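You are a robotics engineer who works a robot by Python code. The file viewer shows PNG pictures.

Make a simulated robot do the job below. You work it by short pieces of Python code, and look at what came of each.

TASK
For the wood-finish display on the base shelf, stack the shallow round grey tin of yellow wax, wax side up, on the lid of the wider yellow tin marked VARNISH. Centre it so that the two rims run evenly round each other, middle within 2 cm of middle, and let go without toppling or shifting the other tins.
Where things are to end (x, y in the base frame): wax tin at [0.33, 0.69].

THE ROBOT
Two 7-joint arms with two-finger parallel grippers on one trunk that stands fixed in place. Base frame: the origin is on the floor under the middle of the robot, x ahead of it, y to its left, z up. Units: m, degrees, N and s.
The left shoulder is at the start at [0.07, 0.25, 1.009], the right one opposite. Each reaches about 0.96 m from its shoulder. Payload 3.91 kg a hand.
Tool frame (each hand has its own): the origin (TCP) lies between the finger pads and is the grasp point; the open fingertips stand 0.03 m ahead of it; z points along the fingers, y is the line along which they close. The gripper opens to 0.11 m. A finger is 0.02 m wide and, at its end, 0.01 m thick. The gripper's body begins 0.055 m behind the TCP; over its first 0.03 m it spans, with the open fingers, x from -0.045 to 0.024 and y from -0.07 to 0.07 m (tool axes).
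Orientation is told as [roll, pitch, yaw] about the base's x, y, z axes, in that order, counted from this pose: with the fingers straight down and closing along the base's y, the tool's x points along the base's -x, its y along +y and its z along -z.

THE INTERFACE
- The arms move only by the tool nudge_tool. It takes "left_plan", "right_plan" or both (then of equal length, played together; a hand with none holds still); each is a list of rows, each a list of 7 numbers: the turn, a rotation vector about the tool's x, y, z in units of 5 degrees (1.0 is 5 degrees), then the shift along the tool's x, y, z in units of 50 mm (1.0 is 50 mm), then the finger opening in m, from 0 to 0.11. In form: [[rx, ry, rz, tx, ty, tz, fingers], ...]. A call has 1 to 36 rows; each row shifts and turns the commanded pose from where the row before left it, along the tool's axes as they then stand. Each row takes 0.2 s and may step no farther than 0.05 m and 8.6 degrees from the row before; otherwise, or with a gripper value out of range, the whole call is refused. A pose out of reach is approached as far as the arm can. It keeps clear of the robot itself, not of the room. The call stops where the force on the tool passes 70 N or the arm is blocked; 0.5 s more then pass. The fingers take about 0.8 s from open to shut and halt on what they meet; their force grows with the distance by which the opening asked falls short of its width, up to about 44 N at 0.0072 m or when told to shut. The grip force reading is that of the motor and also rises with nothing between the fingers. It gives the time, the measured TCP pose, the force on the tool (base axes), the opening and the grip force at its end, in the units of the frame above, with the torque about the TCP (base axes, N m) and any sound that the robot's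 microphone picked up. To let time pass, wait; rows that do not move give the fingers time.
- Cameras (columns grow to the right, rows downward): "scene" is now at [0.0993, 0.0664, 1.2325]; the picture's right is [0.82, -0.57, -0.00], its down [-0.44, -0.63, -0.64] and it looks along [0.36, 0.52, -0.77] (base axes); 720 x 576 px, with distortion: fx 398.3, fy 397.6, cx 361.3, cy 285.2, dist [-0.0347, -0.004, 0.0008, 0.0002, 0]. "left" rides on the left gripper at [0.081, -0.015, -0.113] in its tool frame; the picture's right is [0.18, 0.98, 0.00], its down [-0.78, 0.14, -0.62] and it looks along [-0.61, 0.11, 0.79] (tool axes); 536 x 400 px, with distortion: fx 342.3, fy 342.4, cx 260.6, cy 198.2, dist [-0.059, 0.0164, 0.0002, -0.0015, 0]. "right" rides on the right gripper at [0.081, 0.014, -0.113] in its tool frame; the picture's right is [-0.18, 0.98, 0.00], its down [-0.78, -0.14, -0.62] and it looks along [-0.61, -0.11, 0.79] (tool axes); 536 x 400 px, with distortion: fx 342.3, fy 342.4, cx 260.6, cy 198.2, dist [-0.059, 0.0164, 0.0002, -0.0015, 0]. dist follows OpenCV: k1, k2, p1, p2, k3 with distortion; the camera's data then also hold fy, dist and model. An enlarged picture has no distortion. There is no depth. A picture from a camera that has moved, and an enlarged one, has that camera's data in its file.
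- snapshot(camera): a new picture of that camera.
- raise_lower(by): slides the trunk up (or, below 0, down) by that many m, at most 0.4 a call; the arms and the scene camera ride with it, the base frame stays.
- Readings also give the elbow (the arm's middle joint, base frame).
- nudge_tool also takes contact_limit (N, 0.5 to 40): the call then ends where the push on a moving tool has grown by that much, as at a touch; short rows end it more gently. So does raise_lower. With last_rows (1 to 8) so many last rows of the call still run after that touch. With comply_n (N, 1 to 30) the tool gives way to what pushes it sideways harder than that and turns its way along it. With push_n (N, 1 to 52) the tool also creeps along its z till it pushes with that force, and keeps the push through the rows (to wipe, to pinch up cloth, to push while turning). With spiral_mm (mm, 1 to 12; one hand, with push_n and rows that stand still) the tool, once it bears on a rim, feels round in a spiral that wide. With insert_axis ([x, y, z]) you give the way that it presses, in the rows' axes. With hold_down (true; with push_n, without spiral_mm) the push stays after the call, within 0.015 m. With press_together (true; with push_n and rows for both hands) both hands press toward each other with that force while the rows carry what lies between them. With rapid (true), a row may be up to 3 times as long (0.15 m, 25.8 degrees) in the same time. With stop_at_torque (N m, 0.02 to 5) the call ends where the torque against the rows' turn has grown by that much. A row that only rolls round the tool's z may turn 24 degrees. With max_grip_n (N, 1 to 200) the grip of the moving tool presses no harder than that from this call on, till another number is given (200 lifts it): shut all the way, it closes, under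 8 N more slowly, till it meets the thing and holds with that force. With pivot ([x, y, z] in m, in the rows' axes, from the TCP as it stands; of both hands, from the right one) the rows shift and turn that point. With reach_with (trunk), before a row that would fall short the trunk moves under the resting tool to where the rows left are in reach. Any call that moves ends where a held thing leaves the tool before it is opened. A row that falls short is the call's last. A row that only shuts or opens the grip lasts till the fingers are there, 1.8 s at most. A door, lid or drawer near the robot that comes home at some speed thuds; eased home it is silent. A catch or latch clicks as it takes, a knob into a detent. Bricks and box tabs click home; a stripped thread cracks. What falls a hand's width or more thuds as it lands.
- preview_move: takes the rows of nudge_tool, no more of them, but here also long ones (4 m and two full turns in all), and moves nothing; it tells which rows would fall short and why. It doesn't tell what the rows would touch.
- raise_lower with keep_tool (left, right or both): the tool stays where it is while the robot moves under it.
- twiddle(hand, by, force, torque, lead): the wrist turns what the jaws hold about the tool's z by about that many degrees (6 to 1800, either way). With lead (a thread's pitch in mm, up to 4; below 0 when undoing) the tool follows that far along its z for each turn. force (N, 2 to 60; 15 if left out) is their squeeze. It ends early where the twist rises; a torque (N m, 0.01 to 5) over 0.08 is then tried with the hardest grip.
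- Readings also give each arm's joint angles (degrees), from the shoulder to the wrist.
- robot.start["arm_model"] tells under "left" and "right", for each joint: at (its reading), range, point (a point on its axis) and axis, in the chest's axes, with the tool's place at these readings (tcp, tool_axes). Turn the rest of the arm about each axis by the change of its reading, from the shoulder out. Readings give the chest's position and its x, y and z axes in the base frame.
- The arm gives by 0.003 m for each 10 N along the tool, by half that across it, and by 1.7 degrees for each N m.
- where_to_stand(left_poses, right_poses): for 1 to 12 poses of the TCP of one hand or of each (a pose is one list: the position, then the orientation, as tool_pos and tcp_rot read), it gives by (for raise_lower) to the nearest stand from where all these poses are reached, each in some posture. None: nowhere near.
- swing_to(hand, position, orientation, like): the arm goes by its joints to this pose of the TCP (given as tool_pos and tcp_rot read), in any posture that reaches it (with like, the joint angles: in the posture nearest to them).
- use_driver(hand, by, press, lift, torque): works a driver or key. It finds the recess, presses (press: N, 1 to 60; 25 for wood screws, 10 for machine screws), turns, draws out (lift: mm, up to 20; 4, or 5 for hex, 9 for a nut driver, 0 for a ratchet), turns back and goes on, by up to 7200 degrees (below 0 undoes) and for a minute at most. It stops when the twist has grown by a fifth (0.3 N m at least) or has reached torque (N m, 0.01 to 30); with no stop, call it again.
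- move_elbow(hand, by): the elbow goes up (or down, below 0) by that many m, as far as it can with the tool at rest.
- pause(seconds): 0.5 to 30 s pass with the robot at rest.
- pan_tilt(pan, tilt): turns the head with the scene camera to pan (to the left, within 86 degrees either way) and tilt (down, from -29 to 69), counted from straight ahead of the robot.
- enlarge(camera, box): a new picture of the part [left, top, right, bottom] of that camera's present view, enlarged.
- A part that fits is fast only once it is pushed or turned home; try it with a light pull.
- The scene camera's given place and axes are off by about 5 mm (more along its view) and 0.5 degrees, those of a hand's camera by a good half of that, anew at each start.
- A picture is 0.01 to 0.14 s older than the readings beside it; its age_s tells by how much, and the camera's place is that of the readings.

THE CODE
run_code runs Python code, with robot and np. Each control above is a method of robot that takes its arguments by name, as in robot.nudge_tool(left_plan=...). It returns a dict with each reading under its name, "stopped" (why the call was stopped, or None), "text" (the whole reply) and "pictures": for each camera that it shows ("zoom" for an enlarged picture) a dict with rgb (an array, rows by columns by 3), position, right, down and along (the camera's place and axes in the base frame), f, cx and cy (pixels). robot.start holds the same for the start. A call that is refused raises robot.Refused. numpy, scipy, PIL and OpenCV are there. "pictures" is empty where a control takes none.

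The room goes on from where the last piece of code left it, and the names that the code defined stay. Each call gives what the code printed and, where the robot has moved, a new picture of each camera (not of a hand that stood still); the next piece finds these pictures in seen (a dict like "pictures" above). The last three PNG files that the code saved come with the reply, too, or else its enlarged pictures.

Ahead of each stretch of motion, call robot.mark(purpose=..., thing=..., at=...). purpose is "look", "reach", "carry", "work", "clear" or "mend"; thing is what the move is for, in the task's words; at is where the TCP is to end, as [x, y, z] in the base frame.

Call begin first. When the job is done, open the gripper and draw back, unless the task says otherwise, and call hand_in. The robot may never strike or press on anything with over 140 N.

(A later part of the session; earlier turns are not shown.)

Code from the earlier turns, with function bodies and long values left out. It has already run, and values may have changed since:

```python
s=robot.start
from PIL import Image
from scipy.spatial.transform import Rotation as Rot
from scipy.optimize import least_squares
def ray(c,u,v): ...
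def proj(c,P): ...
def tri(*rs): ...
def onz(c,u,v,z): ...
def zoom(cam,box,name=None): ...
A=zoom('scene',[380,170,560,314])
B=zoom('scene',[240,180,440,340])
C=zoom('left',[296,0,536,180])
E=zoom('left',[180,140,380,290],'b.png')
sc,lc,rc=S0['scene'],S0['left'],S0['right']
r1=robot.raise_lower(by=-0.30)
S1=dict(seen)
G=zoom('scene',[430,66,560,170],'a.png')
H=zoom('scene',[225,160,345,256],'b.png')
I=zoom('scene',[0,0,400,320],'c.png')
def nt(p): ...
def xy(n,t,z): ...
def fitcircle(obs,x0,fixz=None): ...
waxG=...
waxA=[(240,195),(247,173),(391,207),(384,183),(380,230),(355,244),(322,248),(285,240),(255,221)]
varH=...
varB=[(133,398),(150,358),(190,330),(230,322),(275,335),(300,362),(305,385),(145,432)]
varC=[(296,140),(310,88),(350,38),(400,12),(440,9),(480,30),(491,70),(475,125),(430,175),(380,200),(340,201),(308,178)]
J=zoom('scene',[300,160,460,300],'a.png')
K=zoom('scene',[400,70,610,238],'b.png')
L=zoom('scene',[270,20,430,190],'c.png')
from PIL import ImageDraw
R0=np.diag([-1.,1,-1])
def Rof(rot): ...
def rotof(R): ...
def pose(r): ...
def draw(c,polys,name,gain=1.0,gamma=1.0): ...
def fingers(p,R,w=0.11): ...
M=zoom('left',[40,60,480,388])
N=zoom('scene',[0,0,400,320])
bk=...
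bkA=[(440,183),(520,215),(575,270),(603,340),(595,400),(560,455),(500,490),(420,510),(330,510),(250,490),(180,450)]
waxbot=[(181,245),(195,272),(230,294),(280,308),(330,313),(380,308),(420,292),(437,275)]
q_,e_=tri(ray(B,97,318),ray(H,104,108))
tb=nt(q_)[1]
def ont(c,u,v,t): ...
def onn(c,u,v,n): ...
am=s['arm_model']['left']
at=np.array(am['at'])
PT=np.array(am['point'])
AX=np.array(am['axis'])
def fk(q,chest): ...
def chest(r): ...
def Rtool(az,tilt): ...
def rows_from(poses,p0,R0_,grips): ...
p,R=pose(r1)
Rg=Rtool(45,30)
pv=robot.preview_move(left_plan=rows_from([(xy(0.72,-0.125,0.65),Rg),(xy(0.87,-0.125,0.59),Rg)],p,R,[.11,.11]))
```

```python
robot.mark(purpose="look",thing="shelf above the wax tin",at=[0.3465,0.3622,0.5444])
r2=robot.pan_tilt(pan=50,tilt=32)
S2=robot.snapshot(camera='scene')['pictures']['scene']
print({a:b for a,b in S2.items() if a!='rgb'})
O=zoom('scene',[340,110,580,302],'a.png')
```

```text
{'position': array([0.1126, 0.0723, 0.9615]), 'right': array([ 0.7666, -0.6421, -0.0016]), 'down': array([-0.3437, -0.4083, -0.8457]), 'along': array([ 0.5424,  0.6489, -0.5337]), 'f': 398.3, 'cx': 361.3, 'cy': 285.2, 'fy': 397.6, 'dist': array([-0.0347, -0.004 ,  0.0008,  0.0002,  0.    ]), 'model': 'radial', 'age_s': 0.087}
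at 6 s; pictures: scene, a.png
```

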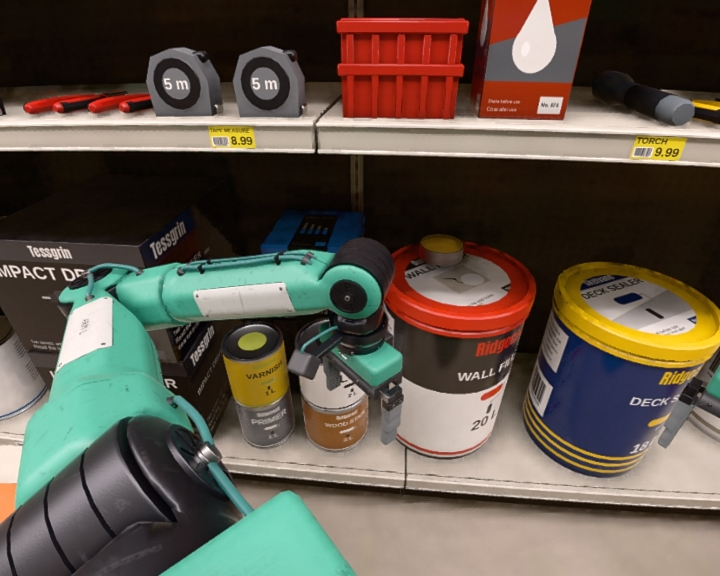

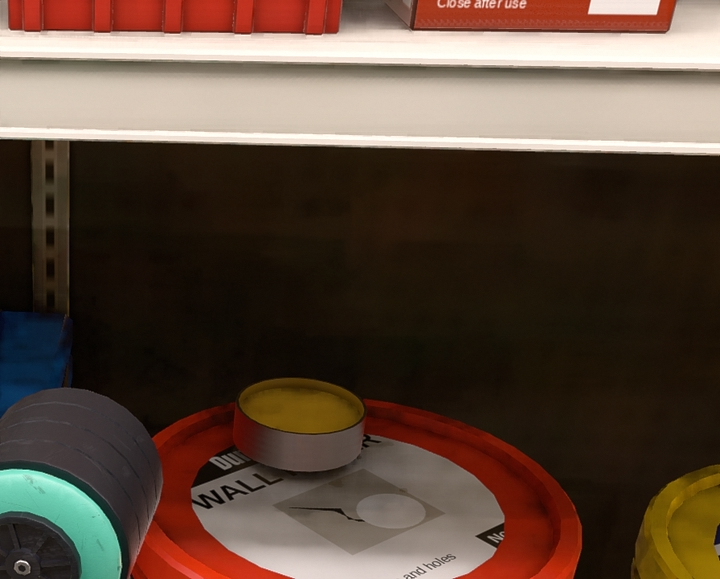

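```python
o1,d1=ray(A,226,157);_,d2=ray(A,719,211);nn=np.cross(d1,d2)
for u,v in((5,139),(360,148),(715,155)):
    o,d=ray(O,u,v);print('lip',nt(o+d*(nn@(o1-o))/(nn@d)))
print('wax via O',nt(onz(O,301,405,0.597)), nt(onz(O,300,471,0.559)))
for z in (0.556,0.56,0.564):
    print(z,fitcircle([(G,waxbot[2:-1])],[0.72,0.53,0.56,0.045],fixz=z), nt(onz(G,310,312,z)), nt(onz(A,305,281,z)))
def ik_step(q,ch,pt,Rt,W=None):
    q=np.array(q,float)
    for _ in range(30):
        p_,R_,pts,axs=fk(q,ch)
        e=np.r_[pt-p_,Rot.from_matrix(Rt@R_.T).as_rotvec()]
        if np.linalg.norm(e)<2e-4:break
        Jm=np.vstack([np.cross(axs,p_-pts).T,axs.T])
        q+=np.degrees(np.linalg.pinv(Jm)@e)*0.7
    return q
def sim(poses,r,every=2):
    q=r['left_joint angles'];ch=chest(r)
    for i,(p_,R_) in enumerate(poses):
        q=ik_step(q,ch,p_,R_);_,_,pts,axs=fk(q,ch)
        if i%every==0 or i==len(poses)-1:
            print(i,np.round(q),'tcp',nt(p_).round(3),'elb',nt(pts[3]).round(3),'wr',nt(pts[5]).round(3),'ax6',nt(axs[5]).round(2),'cam',nt(p_+R_@[0.081,-0.015,-0.113]).round(3))
    return q
def ease(N,a=0.2):
    u=(np.arange(N)+0.5)/N;v=np.minimum(1,np.minimum(u,1-u)/a);c=np.cumsum(v);return c/c[-1]
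p,R=pose(r2)
Rg=Rtool(45,27)
pre=xy(0.775,-0.123,0.610)
w0=p-0.19*R[:,2];w1=pre-0.19*Rg[:,2]
def reach_pose(u):
    tl=90+(27-90)*u
    Rr=Rtool(45,tl)@Rot.from_euler('z',-135*(1-min(1,u)),degrees=True).as_matrix()
    a,b=nt(w0),nt(w1)
    w=xy(a[0]+(b[0]-a[0])*u**2.2,a[1]+(b[1]-a[1])*u,a[2]+(b[2]-a[2])*u**2.5+0.012*np.sin(np.pi*u))
    return w+0.19*Rr[:,2],Rr
print(rotof(reach_pose(0)[1]))
P1=[reach_pose(u) for u in ease(24)]
more=[(xy(0.775+0.097*u,-0.123,0.610-0.022*u),Rg) for u in np.linspace(0.2,1,5)]
sim(P1+more,r2)
```

```text
lip [0.5992 0.0361 0.8447]
lip [ 0.6006 -0.1019  0.8437]
lip [ 0.6007 -0.234   0.8438]
wax via O [ 0.8807 -0.1282  0.597 ] [ 0.8544 -0.1294  0.559 ]
0.556 (array([0.7336, 0.5492, 1.6075, 0.0481]), np.float64(0.12195459577636712)) [ 0.8589 -0.1313  0.556 ] [ 0.8481 -0.13    0.556 ]
0.56 (array([0.7269, 0.5441, 0.559 , 0.0476]), np.float64(0.12195454163160921)) [ 0.8511 -0.1301  0.56  ] [ 0.8438 -0.1293  0.56  ]
0.564 (array([0.7202, 0.5389, 0.56  , 0.0471]), np.float64(0.1219545589355608)) [ 0.8432 -0.129   0.564 ] [ 0.8395 -0.1287  0.564 ]
[ 0.  0. -0.]
0 [  23.   79.  -14.  140.   90. -104.   53.] tcp [0.503 0.01  0.544] elb [0.538 0.368 0.644] wr [0.502 0.01  0.734] ax6 [-0.99  0.15 -0.01] cam [0.435 0.058 0.657]
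2 [  26.   76.  -16.  140.   87. -107.   47.] tcp [0.512 0.004 0.546] elb [0.543 0.357 0.631] wr [0.502 0.004 0.736] ax6 [-0.99  0.15 -0.05] cam [0.444 0.059 0.656]
4 [  31.   73.  -19.  139.   81. -111.   35.] tcp [ 0.531 -0.007  0.551] elb [0.551 0.339 0.615] wr [ 0.503 -0.007  0.739] ax6 [-0.98  0.14 -0.15] cam [0.465 0.058 0.655]
6 [  36.   70.  -24.  137.   73. -114.   19.] tcp [ 0.556 -0.021  0.558] elb [0.56  0.32  0.606] wr [ 0.506 -0.021  0.741] ax6 [-0.96  0.11 -0.26] cam [0.495 0.055 0.659]
8 [  41.   68.  -28.  135.   65. -115.    2.] tcp [ 0.582 -0.035  0.566] elb [0.568 0.304 0.605] wr [ 0.512 -0.035  0.742] ax6 [-0.93  0.06 -0.37] cam [0.528 0.046 0.666]
10 [  45.   67.  -33.  133.   57. -115.  -15.] tcp [ 0.609 -0.049  0.574] elb [0.575 0.292 0.607] wr [ 0.52  -0.049  0.741] ax6 [-0.88  0.01 -0.47] cam [0.562 0.033 0.676]
12 [  50.   66.  -39.  131.   50. -113.  -32.] tcp [ 0.638 -0.063  0.581] elb [0.581 0.282 0.612] wr [ 0.53  -0.063  0.737] ax6 [-0.82 -0.04 -0.57] cam [0.596 0.015 0.69 ]
14 [  54.   66.  -44.  127.   42. -110.  -48.] tcp [ 0.668 -0.077  0.589] elb [0.586 0.273 0.617] wr [ 0.543 -0.077  0.732] ax6 [-0.75 -0.08 -0.66] cam [ 0.628 -0.008  0.703]
16 [  57.   65.  -49.  124.   34. -107.  -64.] tcp [ 0.7   -0.091  0.596] elb [0.591 0.264 0.623] wr [ 0.559 -0.091  0.723] ax6 [-0.67 -0.12 -0.74] cam [ 0.656 -0.035  0.716]
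18 [  60.   64.  -54.  120.   27. -103.  -79.] tcp [ 0.732 -0.105  0.602] elb [0.595 0.256 0.628] wr [ 0.577 -0.105  0.713] ax6 [-0.58 -0.13 -0.81] cam [ 0.682 -0.065  0.727]
20 [ 63.  63. -59. 116.  21. -99. -91.] tcp [ 0.759 -0.116  0.607] elb [0.599 0.247 0.633] wr [ 0.595 -0.116  0.703] ax6 [-0.5  -0.14 -0.86] cam [ 0.701 -0.092  0.732]
22 [ 64.  63. -61. 114.  19. -97. -97.] tcp [ 0.773 -0.122  0.61 ] elb [0.601 0.243 0.635] wr [ 0.604 -0.122  0.697] ax6 [-0.45 -0.14 -0.88] cam [ 0.71  -0.106  0.733]
24 [ 64.  63. -61. 111.  18. -94. -99.] tcp [ 0.794 -0.123  0.606] elb [0.601 0.242 0.634] wr [ 0.625 -0.123  0.692] ax6 [-0.45 -0.15 -0.88] cam [ 0.73  -0.108  0.729]
26 [  64.   62.  -61.  104.   18.  -88. -100.] tcp [ 0.833 -0.123  0.597] elb [0.602 0.239 0.633] wr [ 0.664 -0.123  0.683] ax6 [-0.45 -0.18 -0.88] cam [ 0.769 -0.108  0.72 ]
28 [  65.   61.  -61.   97.   17.  -82. -102.] tcp [ 0.872 -0.123  0.588] elb [0.603 0.231 0.631] wr [ 0.703 -0.123  0.674] ax6 [-0.44 -0.21 -0.87] cam [ 0.808 -0.108  0.711]
at 6 s; pictures: none, as the robot has not moved
```

```python
import itertools
HP=np.array([[x,y,z] for x in(-0.01,0.01) for y in(-0.07,0.07) for z in(0.03,0,-0.03)]+[[x,y,z] for x in(-0.045,0.024) for y in(-0.085,0,0.085) for z in(-0.055,-0.085,-0.11)]+[[0.11,y,z] for y in(-0.04,0.01) for z in(-0.11,-0.15)])
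CYL={'bucket':(0.683,0.463,0.155,0.57),'gloss':(*xy(0.745,0.09,0)[:2],0.08,0.44),'varn':(0.335,0.69,0.062,0.44)}
def clear(poses,extra=None):
    out={}
    H_=HP if extra is None else np.vstack([HP,extra])
    for i,(p_,R_) in enumerate(poses):
        Q=p_+H_@R_.T;Qn=np.array([nt(x) for x in Q]);d={}
        for k,(x,y,r_,zt) in CYL.items():
            a=np.hypot(Q[:,0]-x,Q[:,1]-y)-r_;b=Q[:,2]-zt
            d[k]=np.min(np.where((a<0)&(b<0),np.maximum(a,b),np.hypot(np.maximum(a,0),np.maximum(b,0))))
        for k,(lo,hi) in {'drill':([0.83,0.03,0],[1.1,0.25,0.61]),'driver':([0.645,0.365,0],[1.1,0.8,0.69]),'shelf':([0.595,-2,0.84],[1.2,2,0.9])}.items():
            d[k]=np.min(np.linalg.norm(np.maximum(0,np.maximum(np.array(lo)-Qn,Qn-np.array(hi))),axis=1))
        for k in d:
            if k not in out or d[k]<out[k][0]: out[k]=(round(float(d[k]),3),i)
    return out
pre=xy(0.795,-0.123,0.620)
w1=pre-0.19*Rg[:,2]
def reach_pose(u):
    tl=90+(27-90)*u;az=15+30*u
    Rr=Rtool(az,tl)@Rot.from_euler('z',-165*(1-u),degrees=True).as_matrix()
    a,b=nt(w0),nt(w1)
    w=xy(a[0]+(b[0]-a[0])*u**2.0,a[1]+(b[1]-a[1])*u,a[2]+(b[2]-a[2])*u**3+0.022*np.sin(np.pi*u**1.6))
    return w+0.19*Rr[:,2],Rr
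print(rotof(reach_pose(0)[1]))
P1=[reach_pose(u) for u in ease(24)]
sim(P1,r2);print(clear(P1))
rows=rows_from(P1,p,R,[0.11]*24)
print(np.linalg.norm(np.array(rows)[:,:3],axis=1).max()*5,np.linalg.norm(np.array(rows)[:,3:6],axis=1).max()*.05)
print(robot.preview_move(left_plan=rows)['text'])
```

```text
[ 0.  0. -0.]
0 [  23.   79.  -14.  140.   90. -104.   53.] tcp [0.503 0.01  0.544] elb [0.538 0.368 0.643] wr [0.502 0.01  0.734] ax6 [-0.99  0.15 -0.01] cam [0.435 0.058 0.657]
2 [  26.   76.  -15.  140.   87. -106.   47.] tcp [ 0.511 -0.     0.545] elb [0.542 0.357 0.63 ] wr [0.502 0.004 0.735] ax6 [-0.99  0.15 -0.05] cam [0.444 0.057 0.654]
4 [  30.   72.  -18.  139.   81. -107.   35.] tcp [ 0.53  -0.02   0.549] elb [0.55  0.338 0.611] wr [ 0.504 -0.007  0.737] ax6 [-0.98  0.14 -0.14] cam [0.465 0.053 0.65 ]
6 [  35.   69.  -22.  137.   73. -109.   19.] tcp [ 0.555 -0.04   0.557] elb [0.559 0.318 0.601] wr [ 0.509 -0.021  0.741] ax6 [-0.96  0.1  -0.25] cam [0.497 0.046 0.651]
8 [  40.   67.  -26.  135.   66. -109.    2.] tcp [ 0.583 -0.059  0.568] elb [0.568 0.302 0.599] wr [ 0.517 -0.035  0.745] ax6 [-0.93  0.04 -0.35] cam [0.533 0.036 0.659]
10 [  45.   66.  -31.  132.   58. -108.  -15.] tcp [ 0.613 -0.075  0.581] elb [0.575 0.288 0.602] wr [ 0.527 -0.049  0.748] ax6 [-0.89 -0.02 -0.46] cam [0.571 0.022 0.673]
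12 [  50.   65.  -36.  129.   51. -107.  -32.] tcp [ 0.645 -0.088  0.594] elb [0.582 0.277 0.609] wr [ 0.54  -0.063  0.75 ] ax6 [-0.83 -0.08 -0.55] cam [0.608 0.005 0.691]
14 [  54.   65.  -41.  125.   44. -105.  -49.] tcp [ 0.679 -0.099  0.606] elb [0.588 0.268 0.616] wr [ 0.555 -0.077  0.748] ax6 [-0.76 -0.13 -0.64] cam [ 0.642 -0.016  0.712]
16 [  58.   64.  -46.  122.   36. -102.  -65.] tcp [ 0.713 -0.109  0.614] elb [0.593 0.26  0.624] wr [ 0.573 -0.091  0.742] ax6 [-0.68 -0.17 -0.72] cam [ 0.673 -0.04   0.729]
18 [ 61.  64. -52. 117.  29. -99. -81.] tcp [ 0.749 -0.116  0.619] elb [0.597 0.252 0.63 ] wr [ 0.594 -0.105  0.73 ] ax6 [-0.58 -0.19 -0.79] cam [ 0.7   -0.068  0.741]
20 [ 64.  63. -57. 113.  22. -96. -94.] tcp [ 0.778 -0.121  0.62 ] elb [0.6   0.245 0.634] wr [ 0.614 -0.116  0.715] ax6 [-0.5  -0.19 -0.85] cam [ 0.72  -0.093  0.744]
22 [  65.   62.  -59.  111.   19.  -95. -100.] tcp [ 0.793 -0.123  0.62 ] elb [0.602 0.241 0.636] wr [ 0.624 -0.122  0.707] ax6 [-0.45 -0.18 -0.87] cam [ 0.73  -0.106  0.744]
23 [  65.   62.  -60.  111.   19.  -95. -100.] tcp [ 0.795 -0.123  0.62 ] elb [0.602 0.24  0.637] wr [ 0.626 -0.123  0.706] ax6 [-0.45 -0.18 -0.88] cam [ 0.731 -0.108  0.743]
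{'bucket': (-0.014, 16), 'gloss': (0.123, 4), 'varn': (0.209, 0), 'drill': (0.083, 21), 'driver': (0.295, 0), 'shelf': (0.047, 19)}
8.410910837948043 0.018687180252728402
every row is in reach
at 6 s; pictures: scene
```

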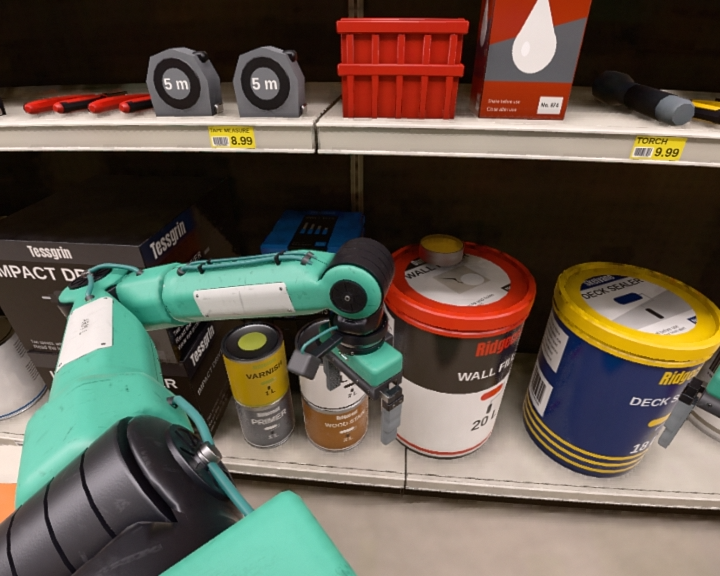

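```python
def ss(x): x=np.clip(x,0,1);return x*x*(3-2*x)
from scipy.interpolate import PchipInterpolator as PC
U=[0,0.25,0.5,0.7,0.85,1]
fr=PC(U,[-160,-103,-48,-12,-1,0]);ft=PC(U,[90,74,57,42,32,27]);fa=PC(U,[20,27,35,41,44,45])
a0=nt(p)
fp=PC(U,np.array([a0,[0.550,-0.030,0.562],[0.612,-0.075,0.600],[0.678,-0.106,0.624],[0.738,-0.120,0.627],[0.795,-0.123,0.620]]))
def reach_pose(u):
    return xy(*fp(u)),Rtool(float(fa(u)),float(ft(u)))@Rot.from_euler('z',float(fr(u)),degrees=True).as_matrix()
P1=[reach_pose(u) for u in ease(30,0.12)]
sim(P1,r2);print(clear(P1))
rows=rows_from(P1,p,R,[0.11]*len(P1))
print(np.linalg.norm(np.array(rows)[:,:3],axis=1)*5,np.linalg.norm(np.array(rows)[:,3:6],axis=1)*.05)
print(robot.preview_move(left_plan=rows)['text'])
```

```text
0 [  23.   79.  -14.  140.   91. -104.   53.] tcp [0.502 0.01  0.544] elb [0.538 0.368 0.645] wr [0.501 0.011 0.734] ax6 [-0.99  0.16 -0.01] cam [0.435 0.059 0.657]
2 [  25.   77.  -15.  140.   88. -105.   44.] tcp [0.509 0.004 0.546] elb [0.54  0.362 0.636] wr [0.5   0.008 0.736] ax6 [-0.99  0.15 -0.05] cam [0.445 0.063 0.655]
4 [  28.   75.  -17.  140.   83. -106.   29.] tcp [ 0.523 -0.008  0.551] elb [0.546 0.35  0.624] wr [0.5   0.001 0.739] ax6 [-0.98  0.14 -0.13] cam [0.468 0.068 0.654]
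6 [  32.   73.  -19.  139.   78. -108.   13.] tcp [ 0.539 -0.021  0.557] elb [0.552 0.337 0.615] wr [ 0.5   -0.007  0.743] ax6 [-0.97  0.13 -0.21] cam [0.494 0.066 0.657]
8 [  36.   71.  -23.  138.   72. -109.   -3.] tcp [ 0.555 -0.034  0.565] elb [0.56  0.322 0.609] wr [ 0.5   -0.017  0.746] ax6 [-0.95  0.1  -0.3 ] cam [0.522 0.058 0.664]
10 [  41.   68.  -27.  137.   67. -111.  -19.] tcp [ 0.573 -0.048  0.575] elb [0.568 0.306 0.607] wr [ 0.502 -0.029  0.751] ax6 [-0.92  0.07 -0.38] cam [0.55  0.043 0.679]
12 [  46.   67.  -31.  135.   61. -112.  -35.] tcp [ 0.591 -0.062  0.588] elb [0.577 0.289 0.608] wr [ 0.505 -0.043  0.757] ax6 [-0.89  0.04 -0.46] cam [0.577 0.023 0.699]
14 [  51.   65.  -36.  133.   55. -113.  -51.] tcp [ 0.612 -0.075  0.6  ] elb [0.584 0.275 0.612] wr [ 0.51  -0.057  0.759] ax6 [-0.84 -0.   -0.54] cam [ 0.599 -0.001  0.718]
16 [  55.   64.  -41.  131.   48. -112.  -66.] tcp [ 0.635 -0.088  0.611] elb [0.59  0.263 0.619] wr [ 0.517 -0.072  0.759] ax6 [-0.79 -0.04 -0.62] cam [ 0.619 -0.029  0.737]
18 [  59.   63.  -46.  128.   41. -111.  -80.] tcp [ 0.661 -0.1    0.621] elb [0.596 0.253 0.626] wr [ 0.528 -0.087  0.756] ax6 [-0.72 -0.08 -0.69] cam [ 0.637 -0.057  0.752]
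20 [  62.   63.  -50.  125.   35. -109.  -90.] tcp [ 0.688 -0.109  0.625] elb [0.599 0.246 0.63 ] wr [ 0.543 -0.101  0.747] ax6 [-0.64 -0.12 -0.76] cam [ 0.653 -0.079  0.757]
22 [  63.   62.  -54.  121.   28. -105.  -97.] tcp [ 0.719 -0.117  0.627] elb [0.601 0.241 0.632] wr [ 0.563 -0.112  0.735] ax6 [-0.57 -0.15 -0.81] cam [ 0.672 -0.097  0.757]
24 [  64.   62.  -56.  117.   23. -102. -100.] tcp [ 0.749 -0.121  0.627] elb [0.601 0.24  0.632] wr [ 0.586 -0.119  0.724] ax6 [-0.51 -0.17 -0.85] cam [ 0.693 -0.104  0.754]
26 [  64.   62.  -57.  113.   19.  -98. -101.] tcp [ 0.777 -0.123  0.623] elb [0.601 0.239 0.631] wr [ 0.61  -0.122  0.713] ax6 [-0.46 -0.19 -0.87] cam [ 0.716 -0.107  0.748]
28 [  63.   62.  -57.  111.   18.  -95. -101.] tcp [ 0.793 -0.123  0.62 ] elb [0.601 0.239 0.63 ] wr [ 0.624 -0.123  0.707] ax6 [-0.45 -0.2  -0.87] cam [ 0.729 -0.108  0.744]
29 [  63.   62.  -57.  111.   18.  -95. -101.] tcp [ 0.795 -0.123  0.62 ] elb [0.601 0.239 0.63 ] wr [ 0.626 -0.123  0.706] ax6 [-0.45 -0.2  -0.87] cam [ 0.731 -0.108  0.743]
{'bucket': (0.019, 20), 'gloss': (0.125, 4), 'varn': (0.209, 0), 'drill': (0.083, 28), 'driver': (0.295, 0), 'shelf': (0.034, 19)}
[1.3027 3.381  5.6124 7.8112 7.9809 7.9294 7.8808 7.8352 7.8207 7.8873
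 7.8955 7.8318 7.6962 7.4887 7.2102 7.2844 7.4636 7.2003 6.4983 5.3778
 4.3555 4.1795 3.6056 2.6011 1.7272 1.5222 1.2317 0.687  0.3226 0.0916] [0.0012 0.0037 0.0064 0.0092 0.0099 0.0102 0.0106 0.0109 0.0113 0.0121
 0.0127 0.0132 0.0135 0.0136 0.0135 0.0139 0.0146 0.0149 0.0149 0.0147
 0.0148 0.0158 0.016  0.0155 0.0148 0.0146 0.0141 0.01   0.006  0.002 ]
every row is in reach
at 6 s; pictures: scene
```

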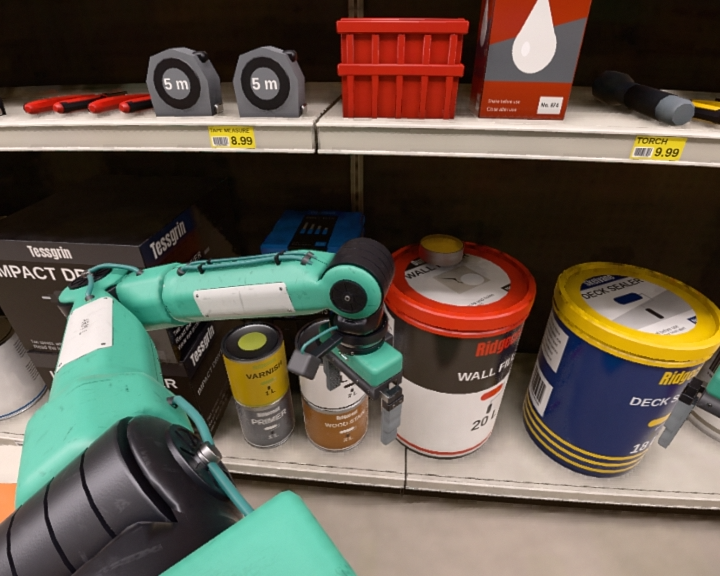

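```python
robot.mark(purpose="reach",thing="wax tin",at=[float(v) for v in xy(0.868,-0.123,0.594)])
r3=robot.nudge_tool(left_plan=rows)
print(r3['text']);p,R=pose(r3);print(nt(p),nt(r3['left_elbow']),rotof(Rg))
```

```text
time: 12.6
left_tool_pos: [0.6466, 0.473, 0.623]
left_tcp_rot: [0.0, 63.1, -135.0]
left_force: [0.3, 0.5, 0.1]
left_torque: [-0.04, 0.03, 0.02]
left_grip_width: 0.1102
left_finger_force: 0.1
left_joint angles: [67.6, 63.0, -62.0, 111.7, 19.7, -95.3, -99.4]
left_elbow: [0.2535, 0.5995, 0.6445]
right_tool_pos: [0.576, 0.0016, 0.5832]
right_tcp_rot: [-0.1, 0.1, 0.0]
right_force: [0.5, 0.0, 0.8]
right_torque: [0.0, 0.02, 0.0]
right_grip_width: 0.1098
right_finger_force: 0.0
right_joint angles: [88.8, 16.4, -78.8, 91.3, -91.0, 100.9, -105.3]
right_elbow: [0.4579, -0.3451, 0.708]
left joints allow a turn about the tool's z of: [80.0, -360.0]
trunk travel left (down, up): [-0.144, 0.796]
chest position: [0.0036, 0.0005, 0.711]
chest axes: [[1.0, 0.0, -0.004], [0.0, 1.0, -0.0013], [0.004, 0.0013, 1.0]]
head pan, tilt: [50.0, 32.1]
[ 0.7917 -0.1228  0.623 ] [0.6032 0.2447 0.6445] [   0.   63. -135.]
at 13 s; pictures: scene, left
```

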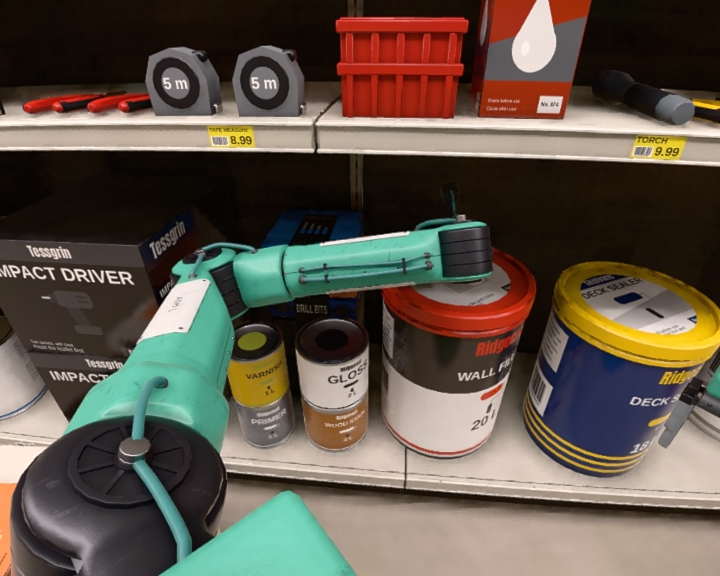

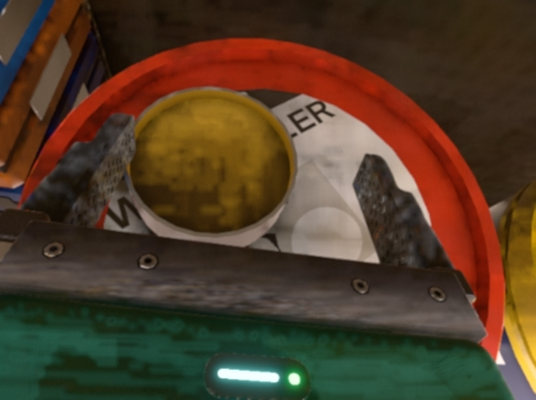

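```python
S3=dict(seen)
Q1=zoom('left',[100,76,332,250]);Q2=zoom('left',[200,80,432,254])
def up(c,name,k=2,gamma=0.7):
    im=Image.fromarray((255*(c['rgb']/255.)**gamma).astype(np.uint8));im.resize((im.width*k,im.height*k),Image.BICUBIC).save(name)
def circ(x,y,z,r_): th=np.linspace(0,2*np.pi,90);return np.stack([x+r_*np.cos(th),y+r_*np.sin(th),z+0*th],1)
up(Q1,'a.png');up(Q2,'b.png')
Q3=zoom('left',[0,0,536,400])
draw(Q3,[circ(0.712,0.5308,0.597,0.045),circ(0.712,0.5308,0.568,0.045),circ(0.6816,0.4653,0.5666,0.148)]+fingers(p,R),'c.png',gamma=0.7)
```

```text
at 13 s; pictures: a.png, b.png, c.png
```

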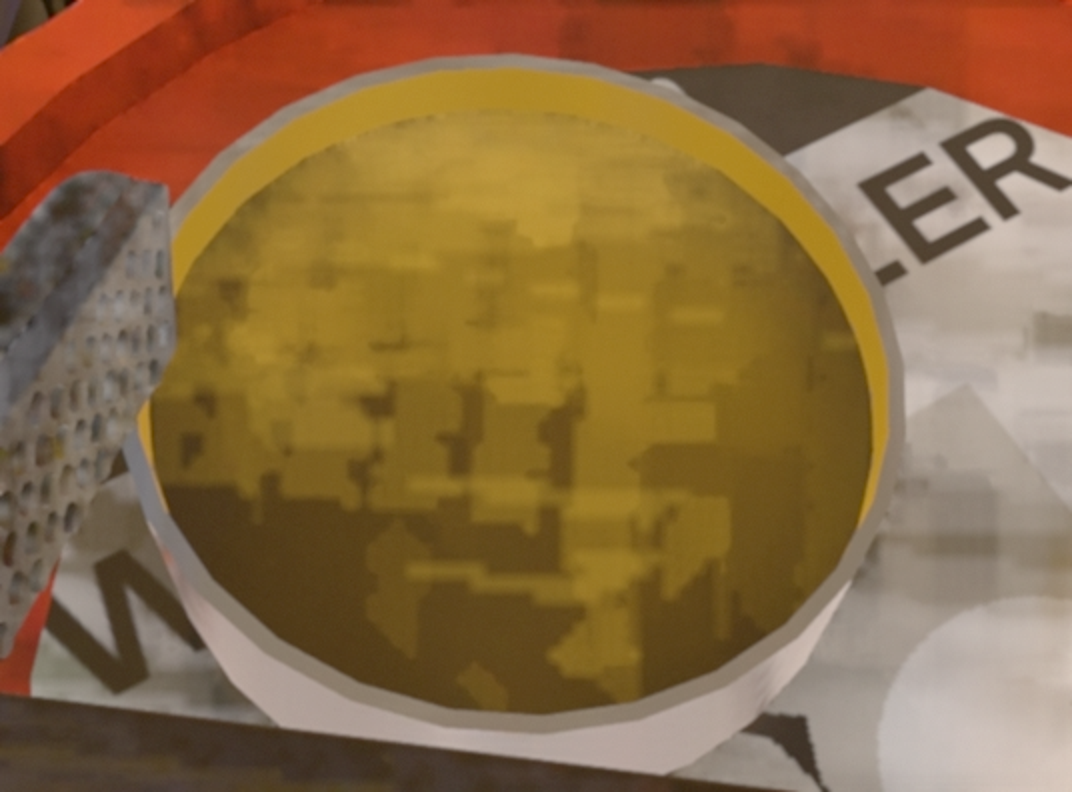

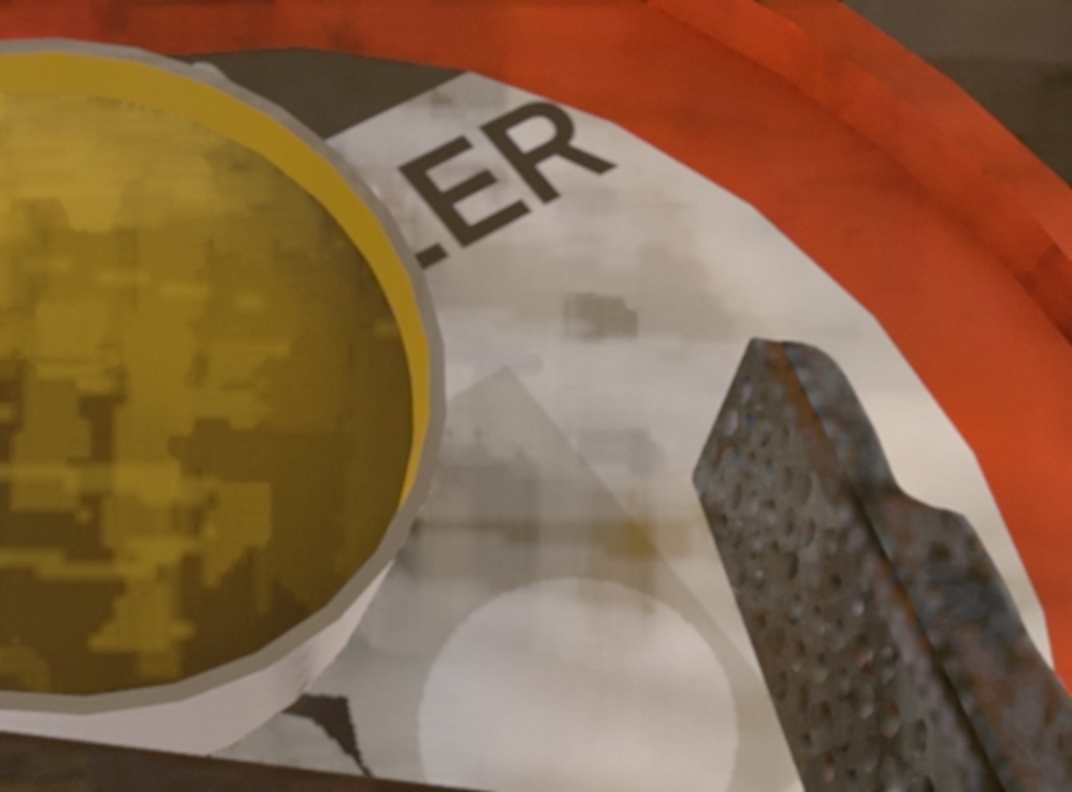

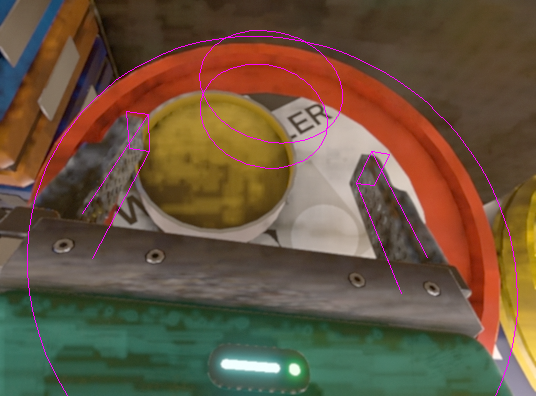

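```python
waxQ=np.array([(172,208),(225,150),(290,107),(360,76),(430,59),(510,53),(590,62),(660,86),(730,118),(795,167),(850,228),(887,298),(904,370),(904,440),(885,520),(850,580),(795,640),(720,688),(640,720),(550,733),(450,727),(350,700),(270,655),(200,592),(150,520),(126,445)])/2-0.25
print(fitcircle([(Q1,waxQ)],[0.68,0.51,0.597,0.045],fixz=0.597))
for z in (0.585,0.59,0.597,0.605,0.62):
    x_,e=fitcircle([(Q1,waxQ)],[0.68,0.51,0.597,0.045],fixz=z);print(z,nt([x_[0],x_[1],z]),x_[3],e)
print('sqT',nt(onz(Q2,507/2,366/2,0.558)),nt(onz(G,436,313,0.558)),nt(onz(A,384,270,0.558)))
print('crack knee',nt(onz(Q2,346/2,697/2,0.558)),nt(onz(G,380,391,0.558)))
print('R foot',nt(onz(Q2,614/2,166/2,0.558)),nt(onz(G,479,257,0.558)))
print('W foot',nt(onz(Q1,115/2,693/2,0.558)),nt(onz(G,114,381,0.558)))
Q4=robot.snapshot(camera='left')['pictures']['left']
print(np.abs(Q4['rgb'].astype(int)-S3['left']['rgb']).mean())
up(Q4,'a.png')
O2=zoom('scene',[340,110,580,302],'b.png')
Image.fromarray(np.clip(np.abs(S3['scene']['rgb'].astype(int)-S2['rgb'])*3,0,255).astype(np.uint8)).save('c.png')
```

```text
(array([0.6519, 0.5087, 0.597 , 0.0439]), np.float64(0.6431401462904235))
0.585 [ 0.828  -0.1007  0.585 ] 0.047431471766199385 0.6431400501554198
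0.59 [ 0.8249 -0.1009  0.59  ] 0.04596119039930648 0.6431405840876571
0.597 [ 0.8206 -0.1013  0.597 ] 0.04390278454499285 0.6431401462904235
0.605 [ 0.8157 -0.1016  0.605 ] 0.041550320146195495 0.6431396903604618
0.62 [ 0.8064 -0.1024  0.62  ] 0.037139467508131775 0.6431406587473967
sqT [ 0.8519 -0.1636  0.558 ] [ 0.8618 -0.174   0.558 ] [ 0.8642 -0.1775  0.558 ]
crack knee [ 0.7968 -0.1424  0.558 ] [ 0.806  -0.1524  0.558 ]
R foot [ 0.8931 -0.1808  0.558 ] [ 0.9053 -0.1918  0.558 ]
W foot [ 0.7881 -0.0562  0.558 ] [ 0.7972 -0.0647  0.558 ]
4.886091417910448
at 13 s; pictures: a.png, b.png, c.png
```

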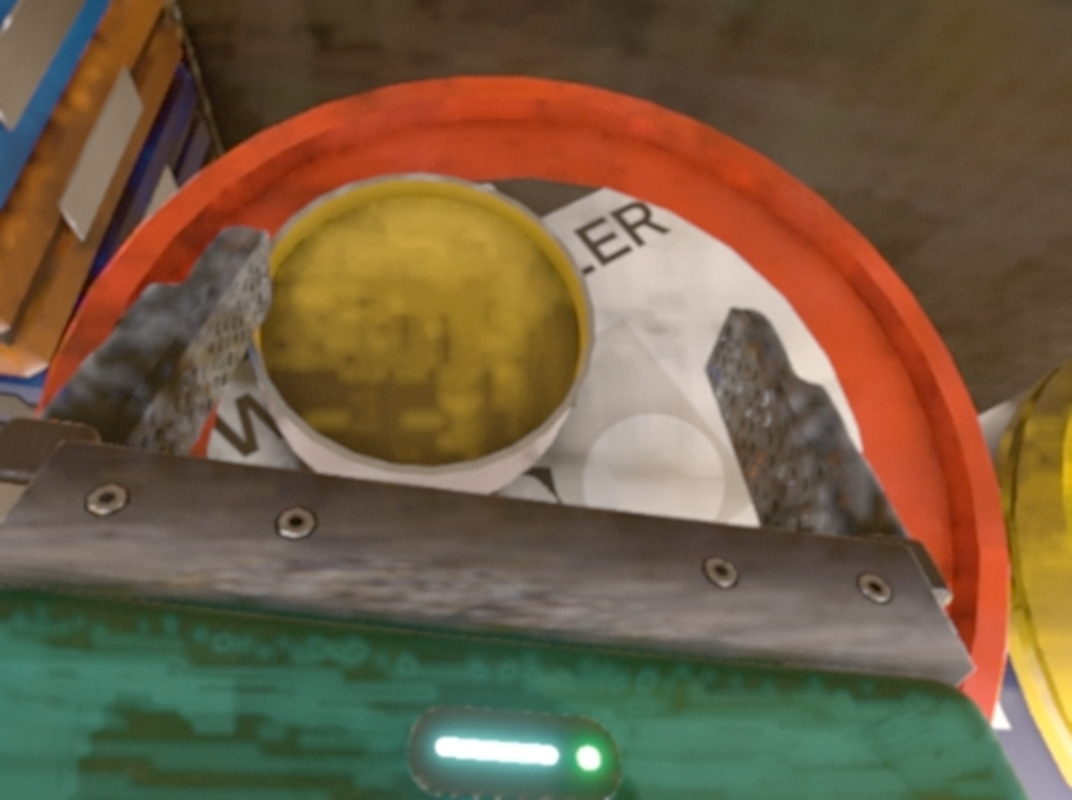

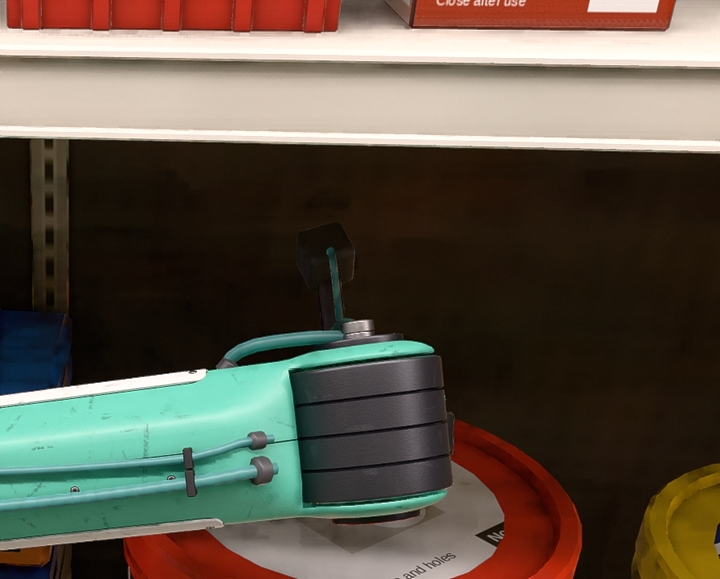

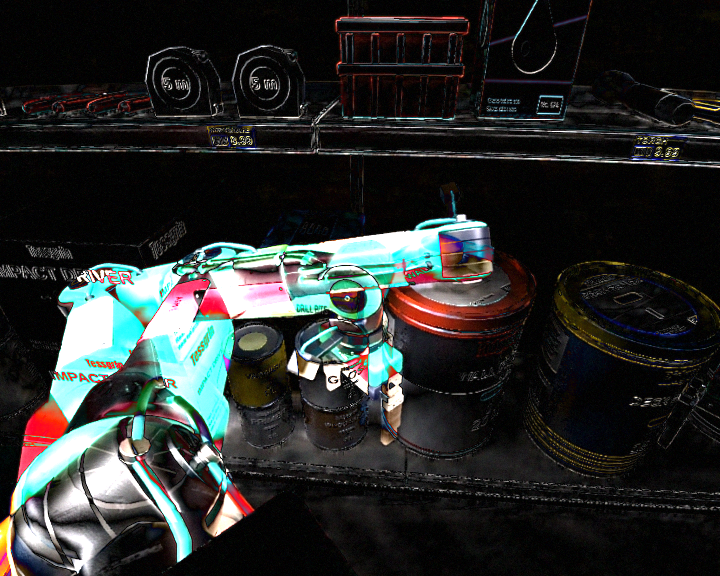

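```python
def adj(c,e):
    Rc=np.stack([c['right'],c['down'],c['along']],1)
    R2=Rc@Rot.from_rotvec(e[3:6]).as_matrix()
    d={k:v for k,v in c.items()}
    d['position']=np.array(c['position'])+Rc@e[:3];d['right'],d['down'],d['along']=R2.T
    return d
h=lambda u,v:(u/2-.25,v/2-.25)
feats={
 'sqL':[('s',A,(268,322)),('s',G,(243,379)),('s',O,(273,501)),('l',E,(328,252))],
 'sqB':[('s',A,(343,403)),('s',G,(393,484)),('s',O,(353,555)),('l',E,(217,232))],
 'sqR':[('s',A,(457,347)),('s',G,(591,409)),('s',O,(446,513))],
 'sqT':[('s',G,(436,313)),('l',Q2,h(507,366))],
 'crack':[('s',A,(284,330)),('s',G,(276,386)),('l',E,(311,259))],
 'knee':[('s',A,(342,335)),('s',G,(380,391)),('l',Q2,h(346,697))],
 'Rf':[('s',G,(479,257)),('s',A,(409,230)),('l',Q2,h(614,166))],
 'Wf':[('s',G,(114,381)),('l',Q1,h(115,693))],
 'var':[('s',B,(219,389)),('s',H,(349,207.5)),('l',C,(389,110))],
 'gloss':[('s',B,(443,398)),('l',C,(181,257)),('s',S3['scene'],(332,338.5))],
}
lidk=['sqL','sqB','sqR','sqT','crack','knee','Rf','Wf']
names=list(feats)
X0=np.array([tri(*[ray(c,*uv) for _,c,uv in feats[k]])[0] for k in names])
p3,R3=pose(r3)
fing=[(Q1,h(166,186),1,-1),(Q1,h(174,355),-1,-1),(Q2,h(752,340),1,1),(Q2,h(694,475),-1,1)]
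def circres(c,pts,cx,cy,z,r_):
    return [np.hypot(*(onz(c,*uv,z)[:2]-[cx,cy]))-r_ for uv in pts]
p1,R1=pose(r1)
def res(x):
    es,el=x[:6],x[6:12];X=x[12:12+3*len(names)].reshape(-1,3);o=x[12+3*len(names):]
    zl,a,zt,wx,wy,wz,wr,vx,vy,wb=o
    out=list(es[:3]/[.005,.005,.008])+list(es[3:]/np.radians(.5))+list(el[:3]/[.003,.003,.005])+list(el[3:]/np.radians(.3))
    for k,P in zip(names,X):
        for w,c,uv in feats[k]:
            out+=list((proj(adj(c,es if w=='s' else el),P)[0]-uv)/(c['f']*(0.0012 if w=='s' else 0.003)))
        if k in lidk: out.append((P[2]-zl)/0.0005)
    for c,uv,sx,sy in fing:
        out+=list((proj(adj(c,el),p3+R3@[sx*a,sy*0.0551,zt])[0]-uv)/3)
    out+=[(a-0.009)/0.002,(zt-0.03)/0.0015]
    for uv,sx in(((279,341),1),((322,322),-1)):
        out+=list((proj(adj(J,es),p1+R1@[sx*a,0.0551,zt])[0]-uv)/4)
    out+=list(np.array(circres(adj(G,es),waxG,wx,wy,wz,wr)+circres(adj(A,es),waxA,wx,wy,wz,wr))/0.002)
    out+=list(np.array(circres(adj(G,es),waxbot[1:-1],wx,wy,wb,wr))/0.002)
    out+=list(np.array(circres(adj(Q1,el),waxQ,vx,vy,wz,wr))/0.0007)
    return np.array(out)
x0=np.r_[np.zeros(12),X0.ravel(),0.558,0.009,0.03,0.712,0.531,0.597,0.045,0.652,0.509,0.568]
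sol=least_squares(res,x0,x_scale=0.005)
cov=np.linalg.inv(sol.jac.T@sol.jac);sd=np.sqrt(np.diag(cov))
es,el=sol.x[:6],sol.x[6:12]
print(es[:3],np.degrees(es[3:]),el[:3],np.degrees(el[3:]),np.sqrt((sol.fun**2).mean()),np.abs(sol.fun).max())
print(sol.x[-10:],sd[-10:]);print(dict(zip(names,sol.x[12:-10].reshape(-1,3))))
print('now',nt([sol.x[-3],sol.x[-2],sol.x[-5]]),'before',nt(sol.x[-7:-4]))
wx,wy,wz,wr,wb=sol.x[-3],sol.x[-2],sol.x[-5],sol.x[-4],sol.x[-1]
draw(adj(Q3,el),[circ(wx,wy,wz,wr),circ(wx,wy,wb,wr)]+fingers(p3,R3),'c.png',gamma=0.7)
print('var rim',fitcircle([(adj(H,es),varH),(adj(B,es),varB),(adj(C,el),varC)],[0.33,0.69,0.43,0.055]))
```

```text
[-0.0008  0.0018 -0.005 ] [-0.169  -0.3372 -0.196 ] [ 0.0035 -0.0005 -0.0029] [-0.0814  0.1731  0.0944] 0.3909163623769532 1.994950390045215
[0.561  0.0095 0.0296 0.7026 0.5299 0.5979 0.0446 0.6549 0.5067 0.5697] [0.0015 0.0003 0.0011 0.0024 0.0019 0.0017 0.0005 0.001  0.0011 0.0017]
{'sqL': array([0.6361, 0.4915, 0.561 ]), 'sqB': array([0.6285, 0.4189, 0.561 ]), 'sqR': array([0.7143, 0.4119, 0.561 ]), 'sqT': array([0.7204, 0.4836, 0.561 ]), 'crack': array([0.6404, 0.4812, 0.561 ]), 'knee': array([0.6663, 0.4594, 0.5609]), 'Rf': array([0.7624, 0.5007, 0.5611]), 'Wf': array([0.5991, 0.5148, 0.5609]), 'var': array([0.331 , 0.6855, 0.4368]), 'gloss': array([0.4564, 0.5835, 0.4423])}
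now [ 0.8214 -0.1048  0.5979] before [ 0.8715 -0.1221  0.5979]
var rim (array([0.3315, 0.6853, 0.4394, 0.0623]), np.float64(1.546982437517595))
at 13 s; pictures: c.png
```

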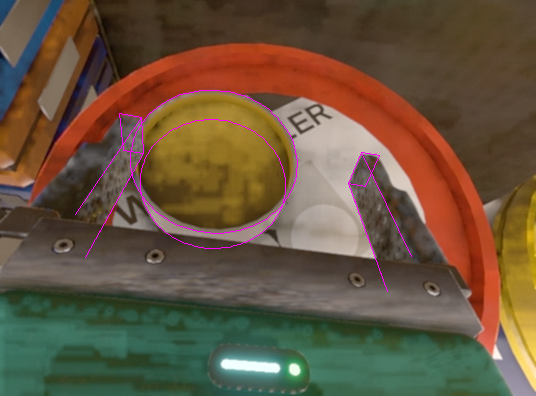

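```python
pp,RR=pose(r2)
for mode in (0,0.5,1):
    a_,b_=pp.copy(),RR.copy()
    for rw in rows:
        rv=np.radians(np.array(rw[:3])*5)
        a_=a_+b_@Rot.from_rotvec(rv*mode).as_matrix()@np.array(rw[3:6])*.05;b_=b_@Rot.from_rotvec(rv).as_matrix()
    print(mode,nt(a_))
p,R=pose(r3);a0=nt(p);g=np.array([0.8118,-0.1048,0.596])
fp=PC([0,0.3,0.5,0.75,1],np.array([a0,[0.795,-0.111,0.623],[0.799,-0.1055,0.619],[0.806,-0.1048,0.608],g]))
P2=[(xy(*fp(u)),R) for u in ease(9,0.25)]
for a_,_ in P2: print(nt(a_))
robot.mark(purpose="reach",thing="wax tin",at=[float(v) for v in xy(*g)])
r4=robot.nudge_tool(left_plan=rows_from(P2,p,R,[0.11]*9),contact_limit=5)
print(r4['text']);p,R=pose(r4);print(nt(p))
Q5=zoom('left',[100,76,400,300])
draw(adj(Q5,el),[circ(wx,wy,wz,wr)]+fingers(p,R),'c.png',gamma=0.7)
```

```text
0 [ 0.795 -0.123  0.62 ]
0.5 [ 0.7863 -0.1337  0.6239]
1 [ 0.7769 -0.1441  0.6274]
[ 0.7919 -0.1213  0.623 ]
[ 0.7928 -0.1171  0.623 ]
[ 0.7947 -0.1117  0.623 ]
[ 0.7973 -0.1068  0.621 ]
[ 0.8009 -0.1052  0.6164]
[ 0.8052 -0.1048  0.6094]
[ 0.8089 -0.1048  0.6024]
[ 0.8111 -0.1048  0.5976]
[ 0.8118 -0.1048  0.596 ]
time: 15.1
left_tool_pos: [0.6484, 0.5001, 0.5961]
left_tcp_rot: [0.0, 63.1, -135.1]
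left_force: [1.0, 0.1, 0.3]
left_torque: [0.0, -0.03, 0.0]
left_grip_width: 0.1102
left_finger_force: 0.1
left_joint angles: [64.5, 65.6, -62.5, 109.9, 18.6, -89.8, -98.0]
left_elbow: [0.2358, 0.6031, 0.6393]
right_tool_pos: [0.576, 0.0016, 0.5832]
right_tcp_rot: [-0.1, 0.1, 0.0]
right_force: [-0.5, -0.1, 0.1]
right_torque: [0.04, 0.0, -0.01]
right_grip_width: 0.1098
right_finger_force: 0.1
right_joint angles: [88.8, 16.4, -78.8, 91.3, -91.0, 100.9, -105.3]
right_elbow: [0.4579, -0.3451, 0.708]
left joints allow a turn about the tool's z of: [80.0, -360.0]
trunk travel left (down, up): [-0.144, 0.796]
chest position: [0.0036, 0.0005, 0.711]
chest axes: [[1.0, 0.0, -0.004], [0.0, 1.0, -0.0015], [0.004, 0.0015, 1.0]]
head pan, tilt: [50.0, 32.1]
[ 0.8121 -0.1049  0.5961]
at 15 s; pictures: scene, left, c.png
```

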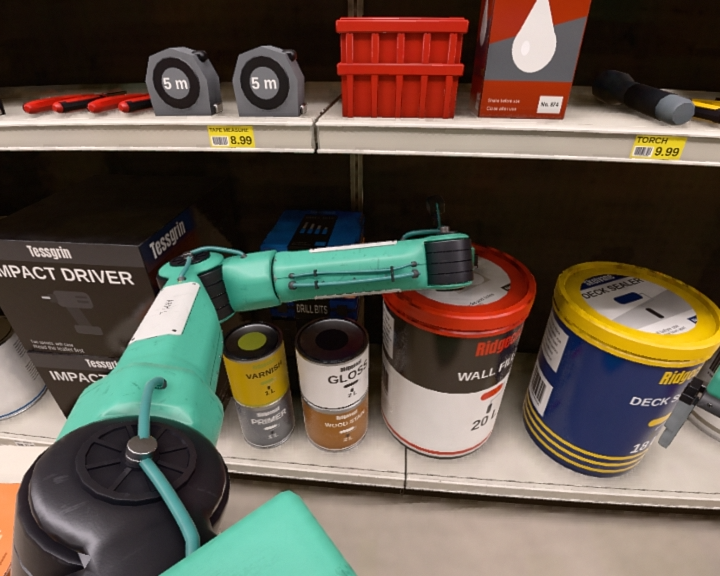

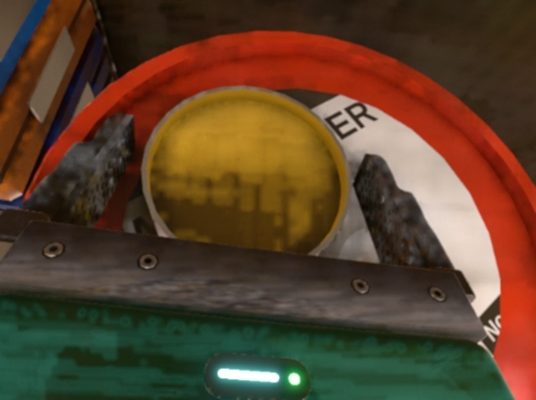

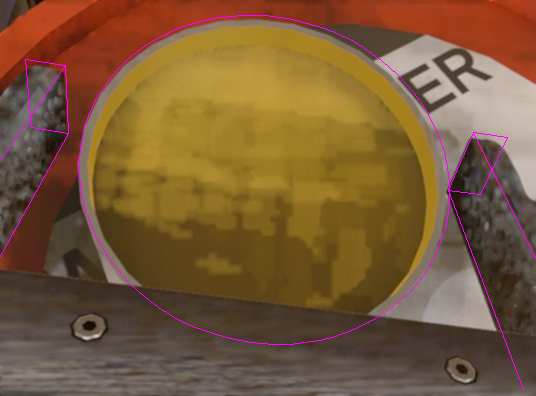

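```python
r5=robot.nudge_tool(left_plan=[[0,0,0,0,0,0,0.0]],max_grip_n=22)
print(r5['text']);p,R=pose(r5);print(nt(p))
Q6=zoom('left',[100,76,400,300])
draw(adj(Q6,el),[circ(wx,wy,wz,wr)]+fingers(p,R,r5['left_grip_width']),'c.png',gamma=0.7)
up(Q6,'b.png')
V1=zoom('scene',[200,305,320,401],'a.png')
```

```text
time: 16.5
left_tool_pos: [0.6488, 0.5003, 0.5963]
left_tcp_rot: [-0.2, 63.2, -135.2]
left_force: [0.0, -0.1, -0.6]
left_mean force: [0.02, -0.11, -0.05]
left_torque: [0.01, -0.02, 0.02]
left_grip_width: 0.0898
left_finger_force: 19.7
left_joint angles: [64.5, 65.6, -62.5, 109.9, 18.5, -89.9, -98.1]
left_elbow: [0.236, 0.6054, 0.6422]
right_tool_pos: [0.5761, 0.0017, 0.5831]
right_tcp_rot: [-0.1, 0.1, 0.0]
right_force: [0.2, 0.1, -0.6]
right_mean force: [0.08, -0.04, -0.13]
right_torque: [0.01, 0.04, 0.01]
right_grip_width: 0.1098
right_finger_force: 0.1
right_joint angles: [88.8, 16.4, -78.8, 91.3, -91.0, 100.9, -105.3]
right_elbow: [0.4579, -0.3451, 0.708]
left joints allow a turn about the tool's z of: [80.0, -360.0]
trunk travel left (down, up): [-0.144, 0.796]
chest position: [0.0037, 0.0006, 0.711]
chest axes: [[1.0, 0.0, -0.004], [0.0, 1.0, -0.0015], [0.004, 0.0015, 1.0]]
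head pan, tilt: [50.0, 32.1]
[ 0.8125 -0.105   0.5963]
at 17 s; pictures: scene, left, c.png, b.png, a.png
```

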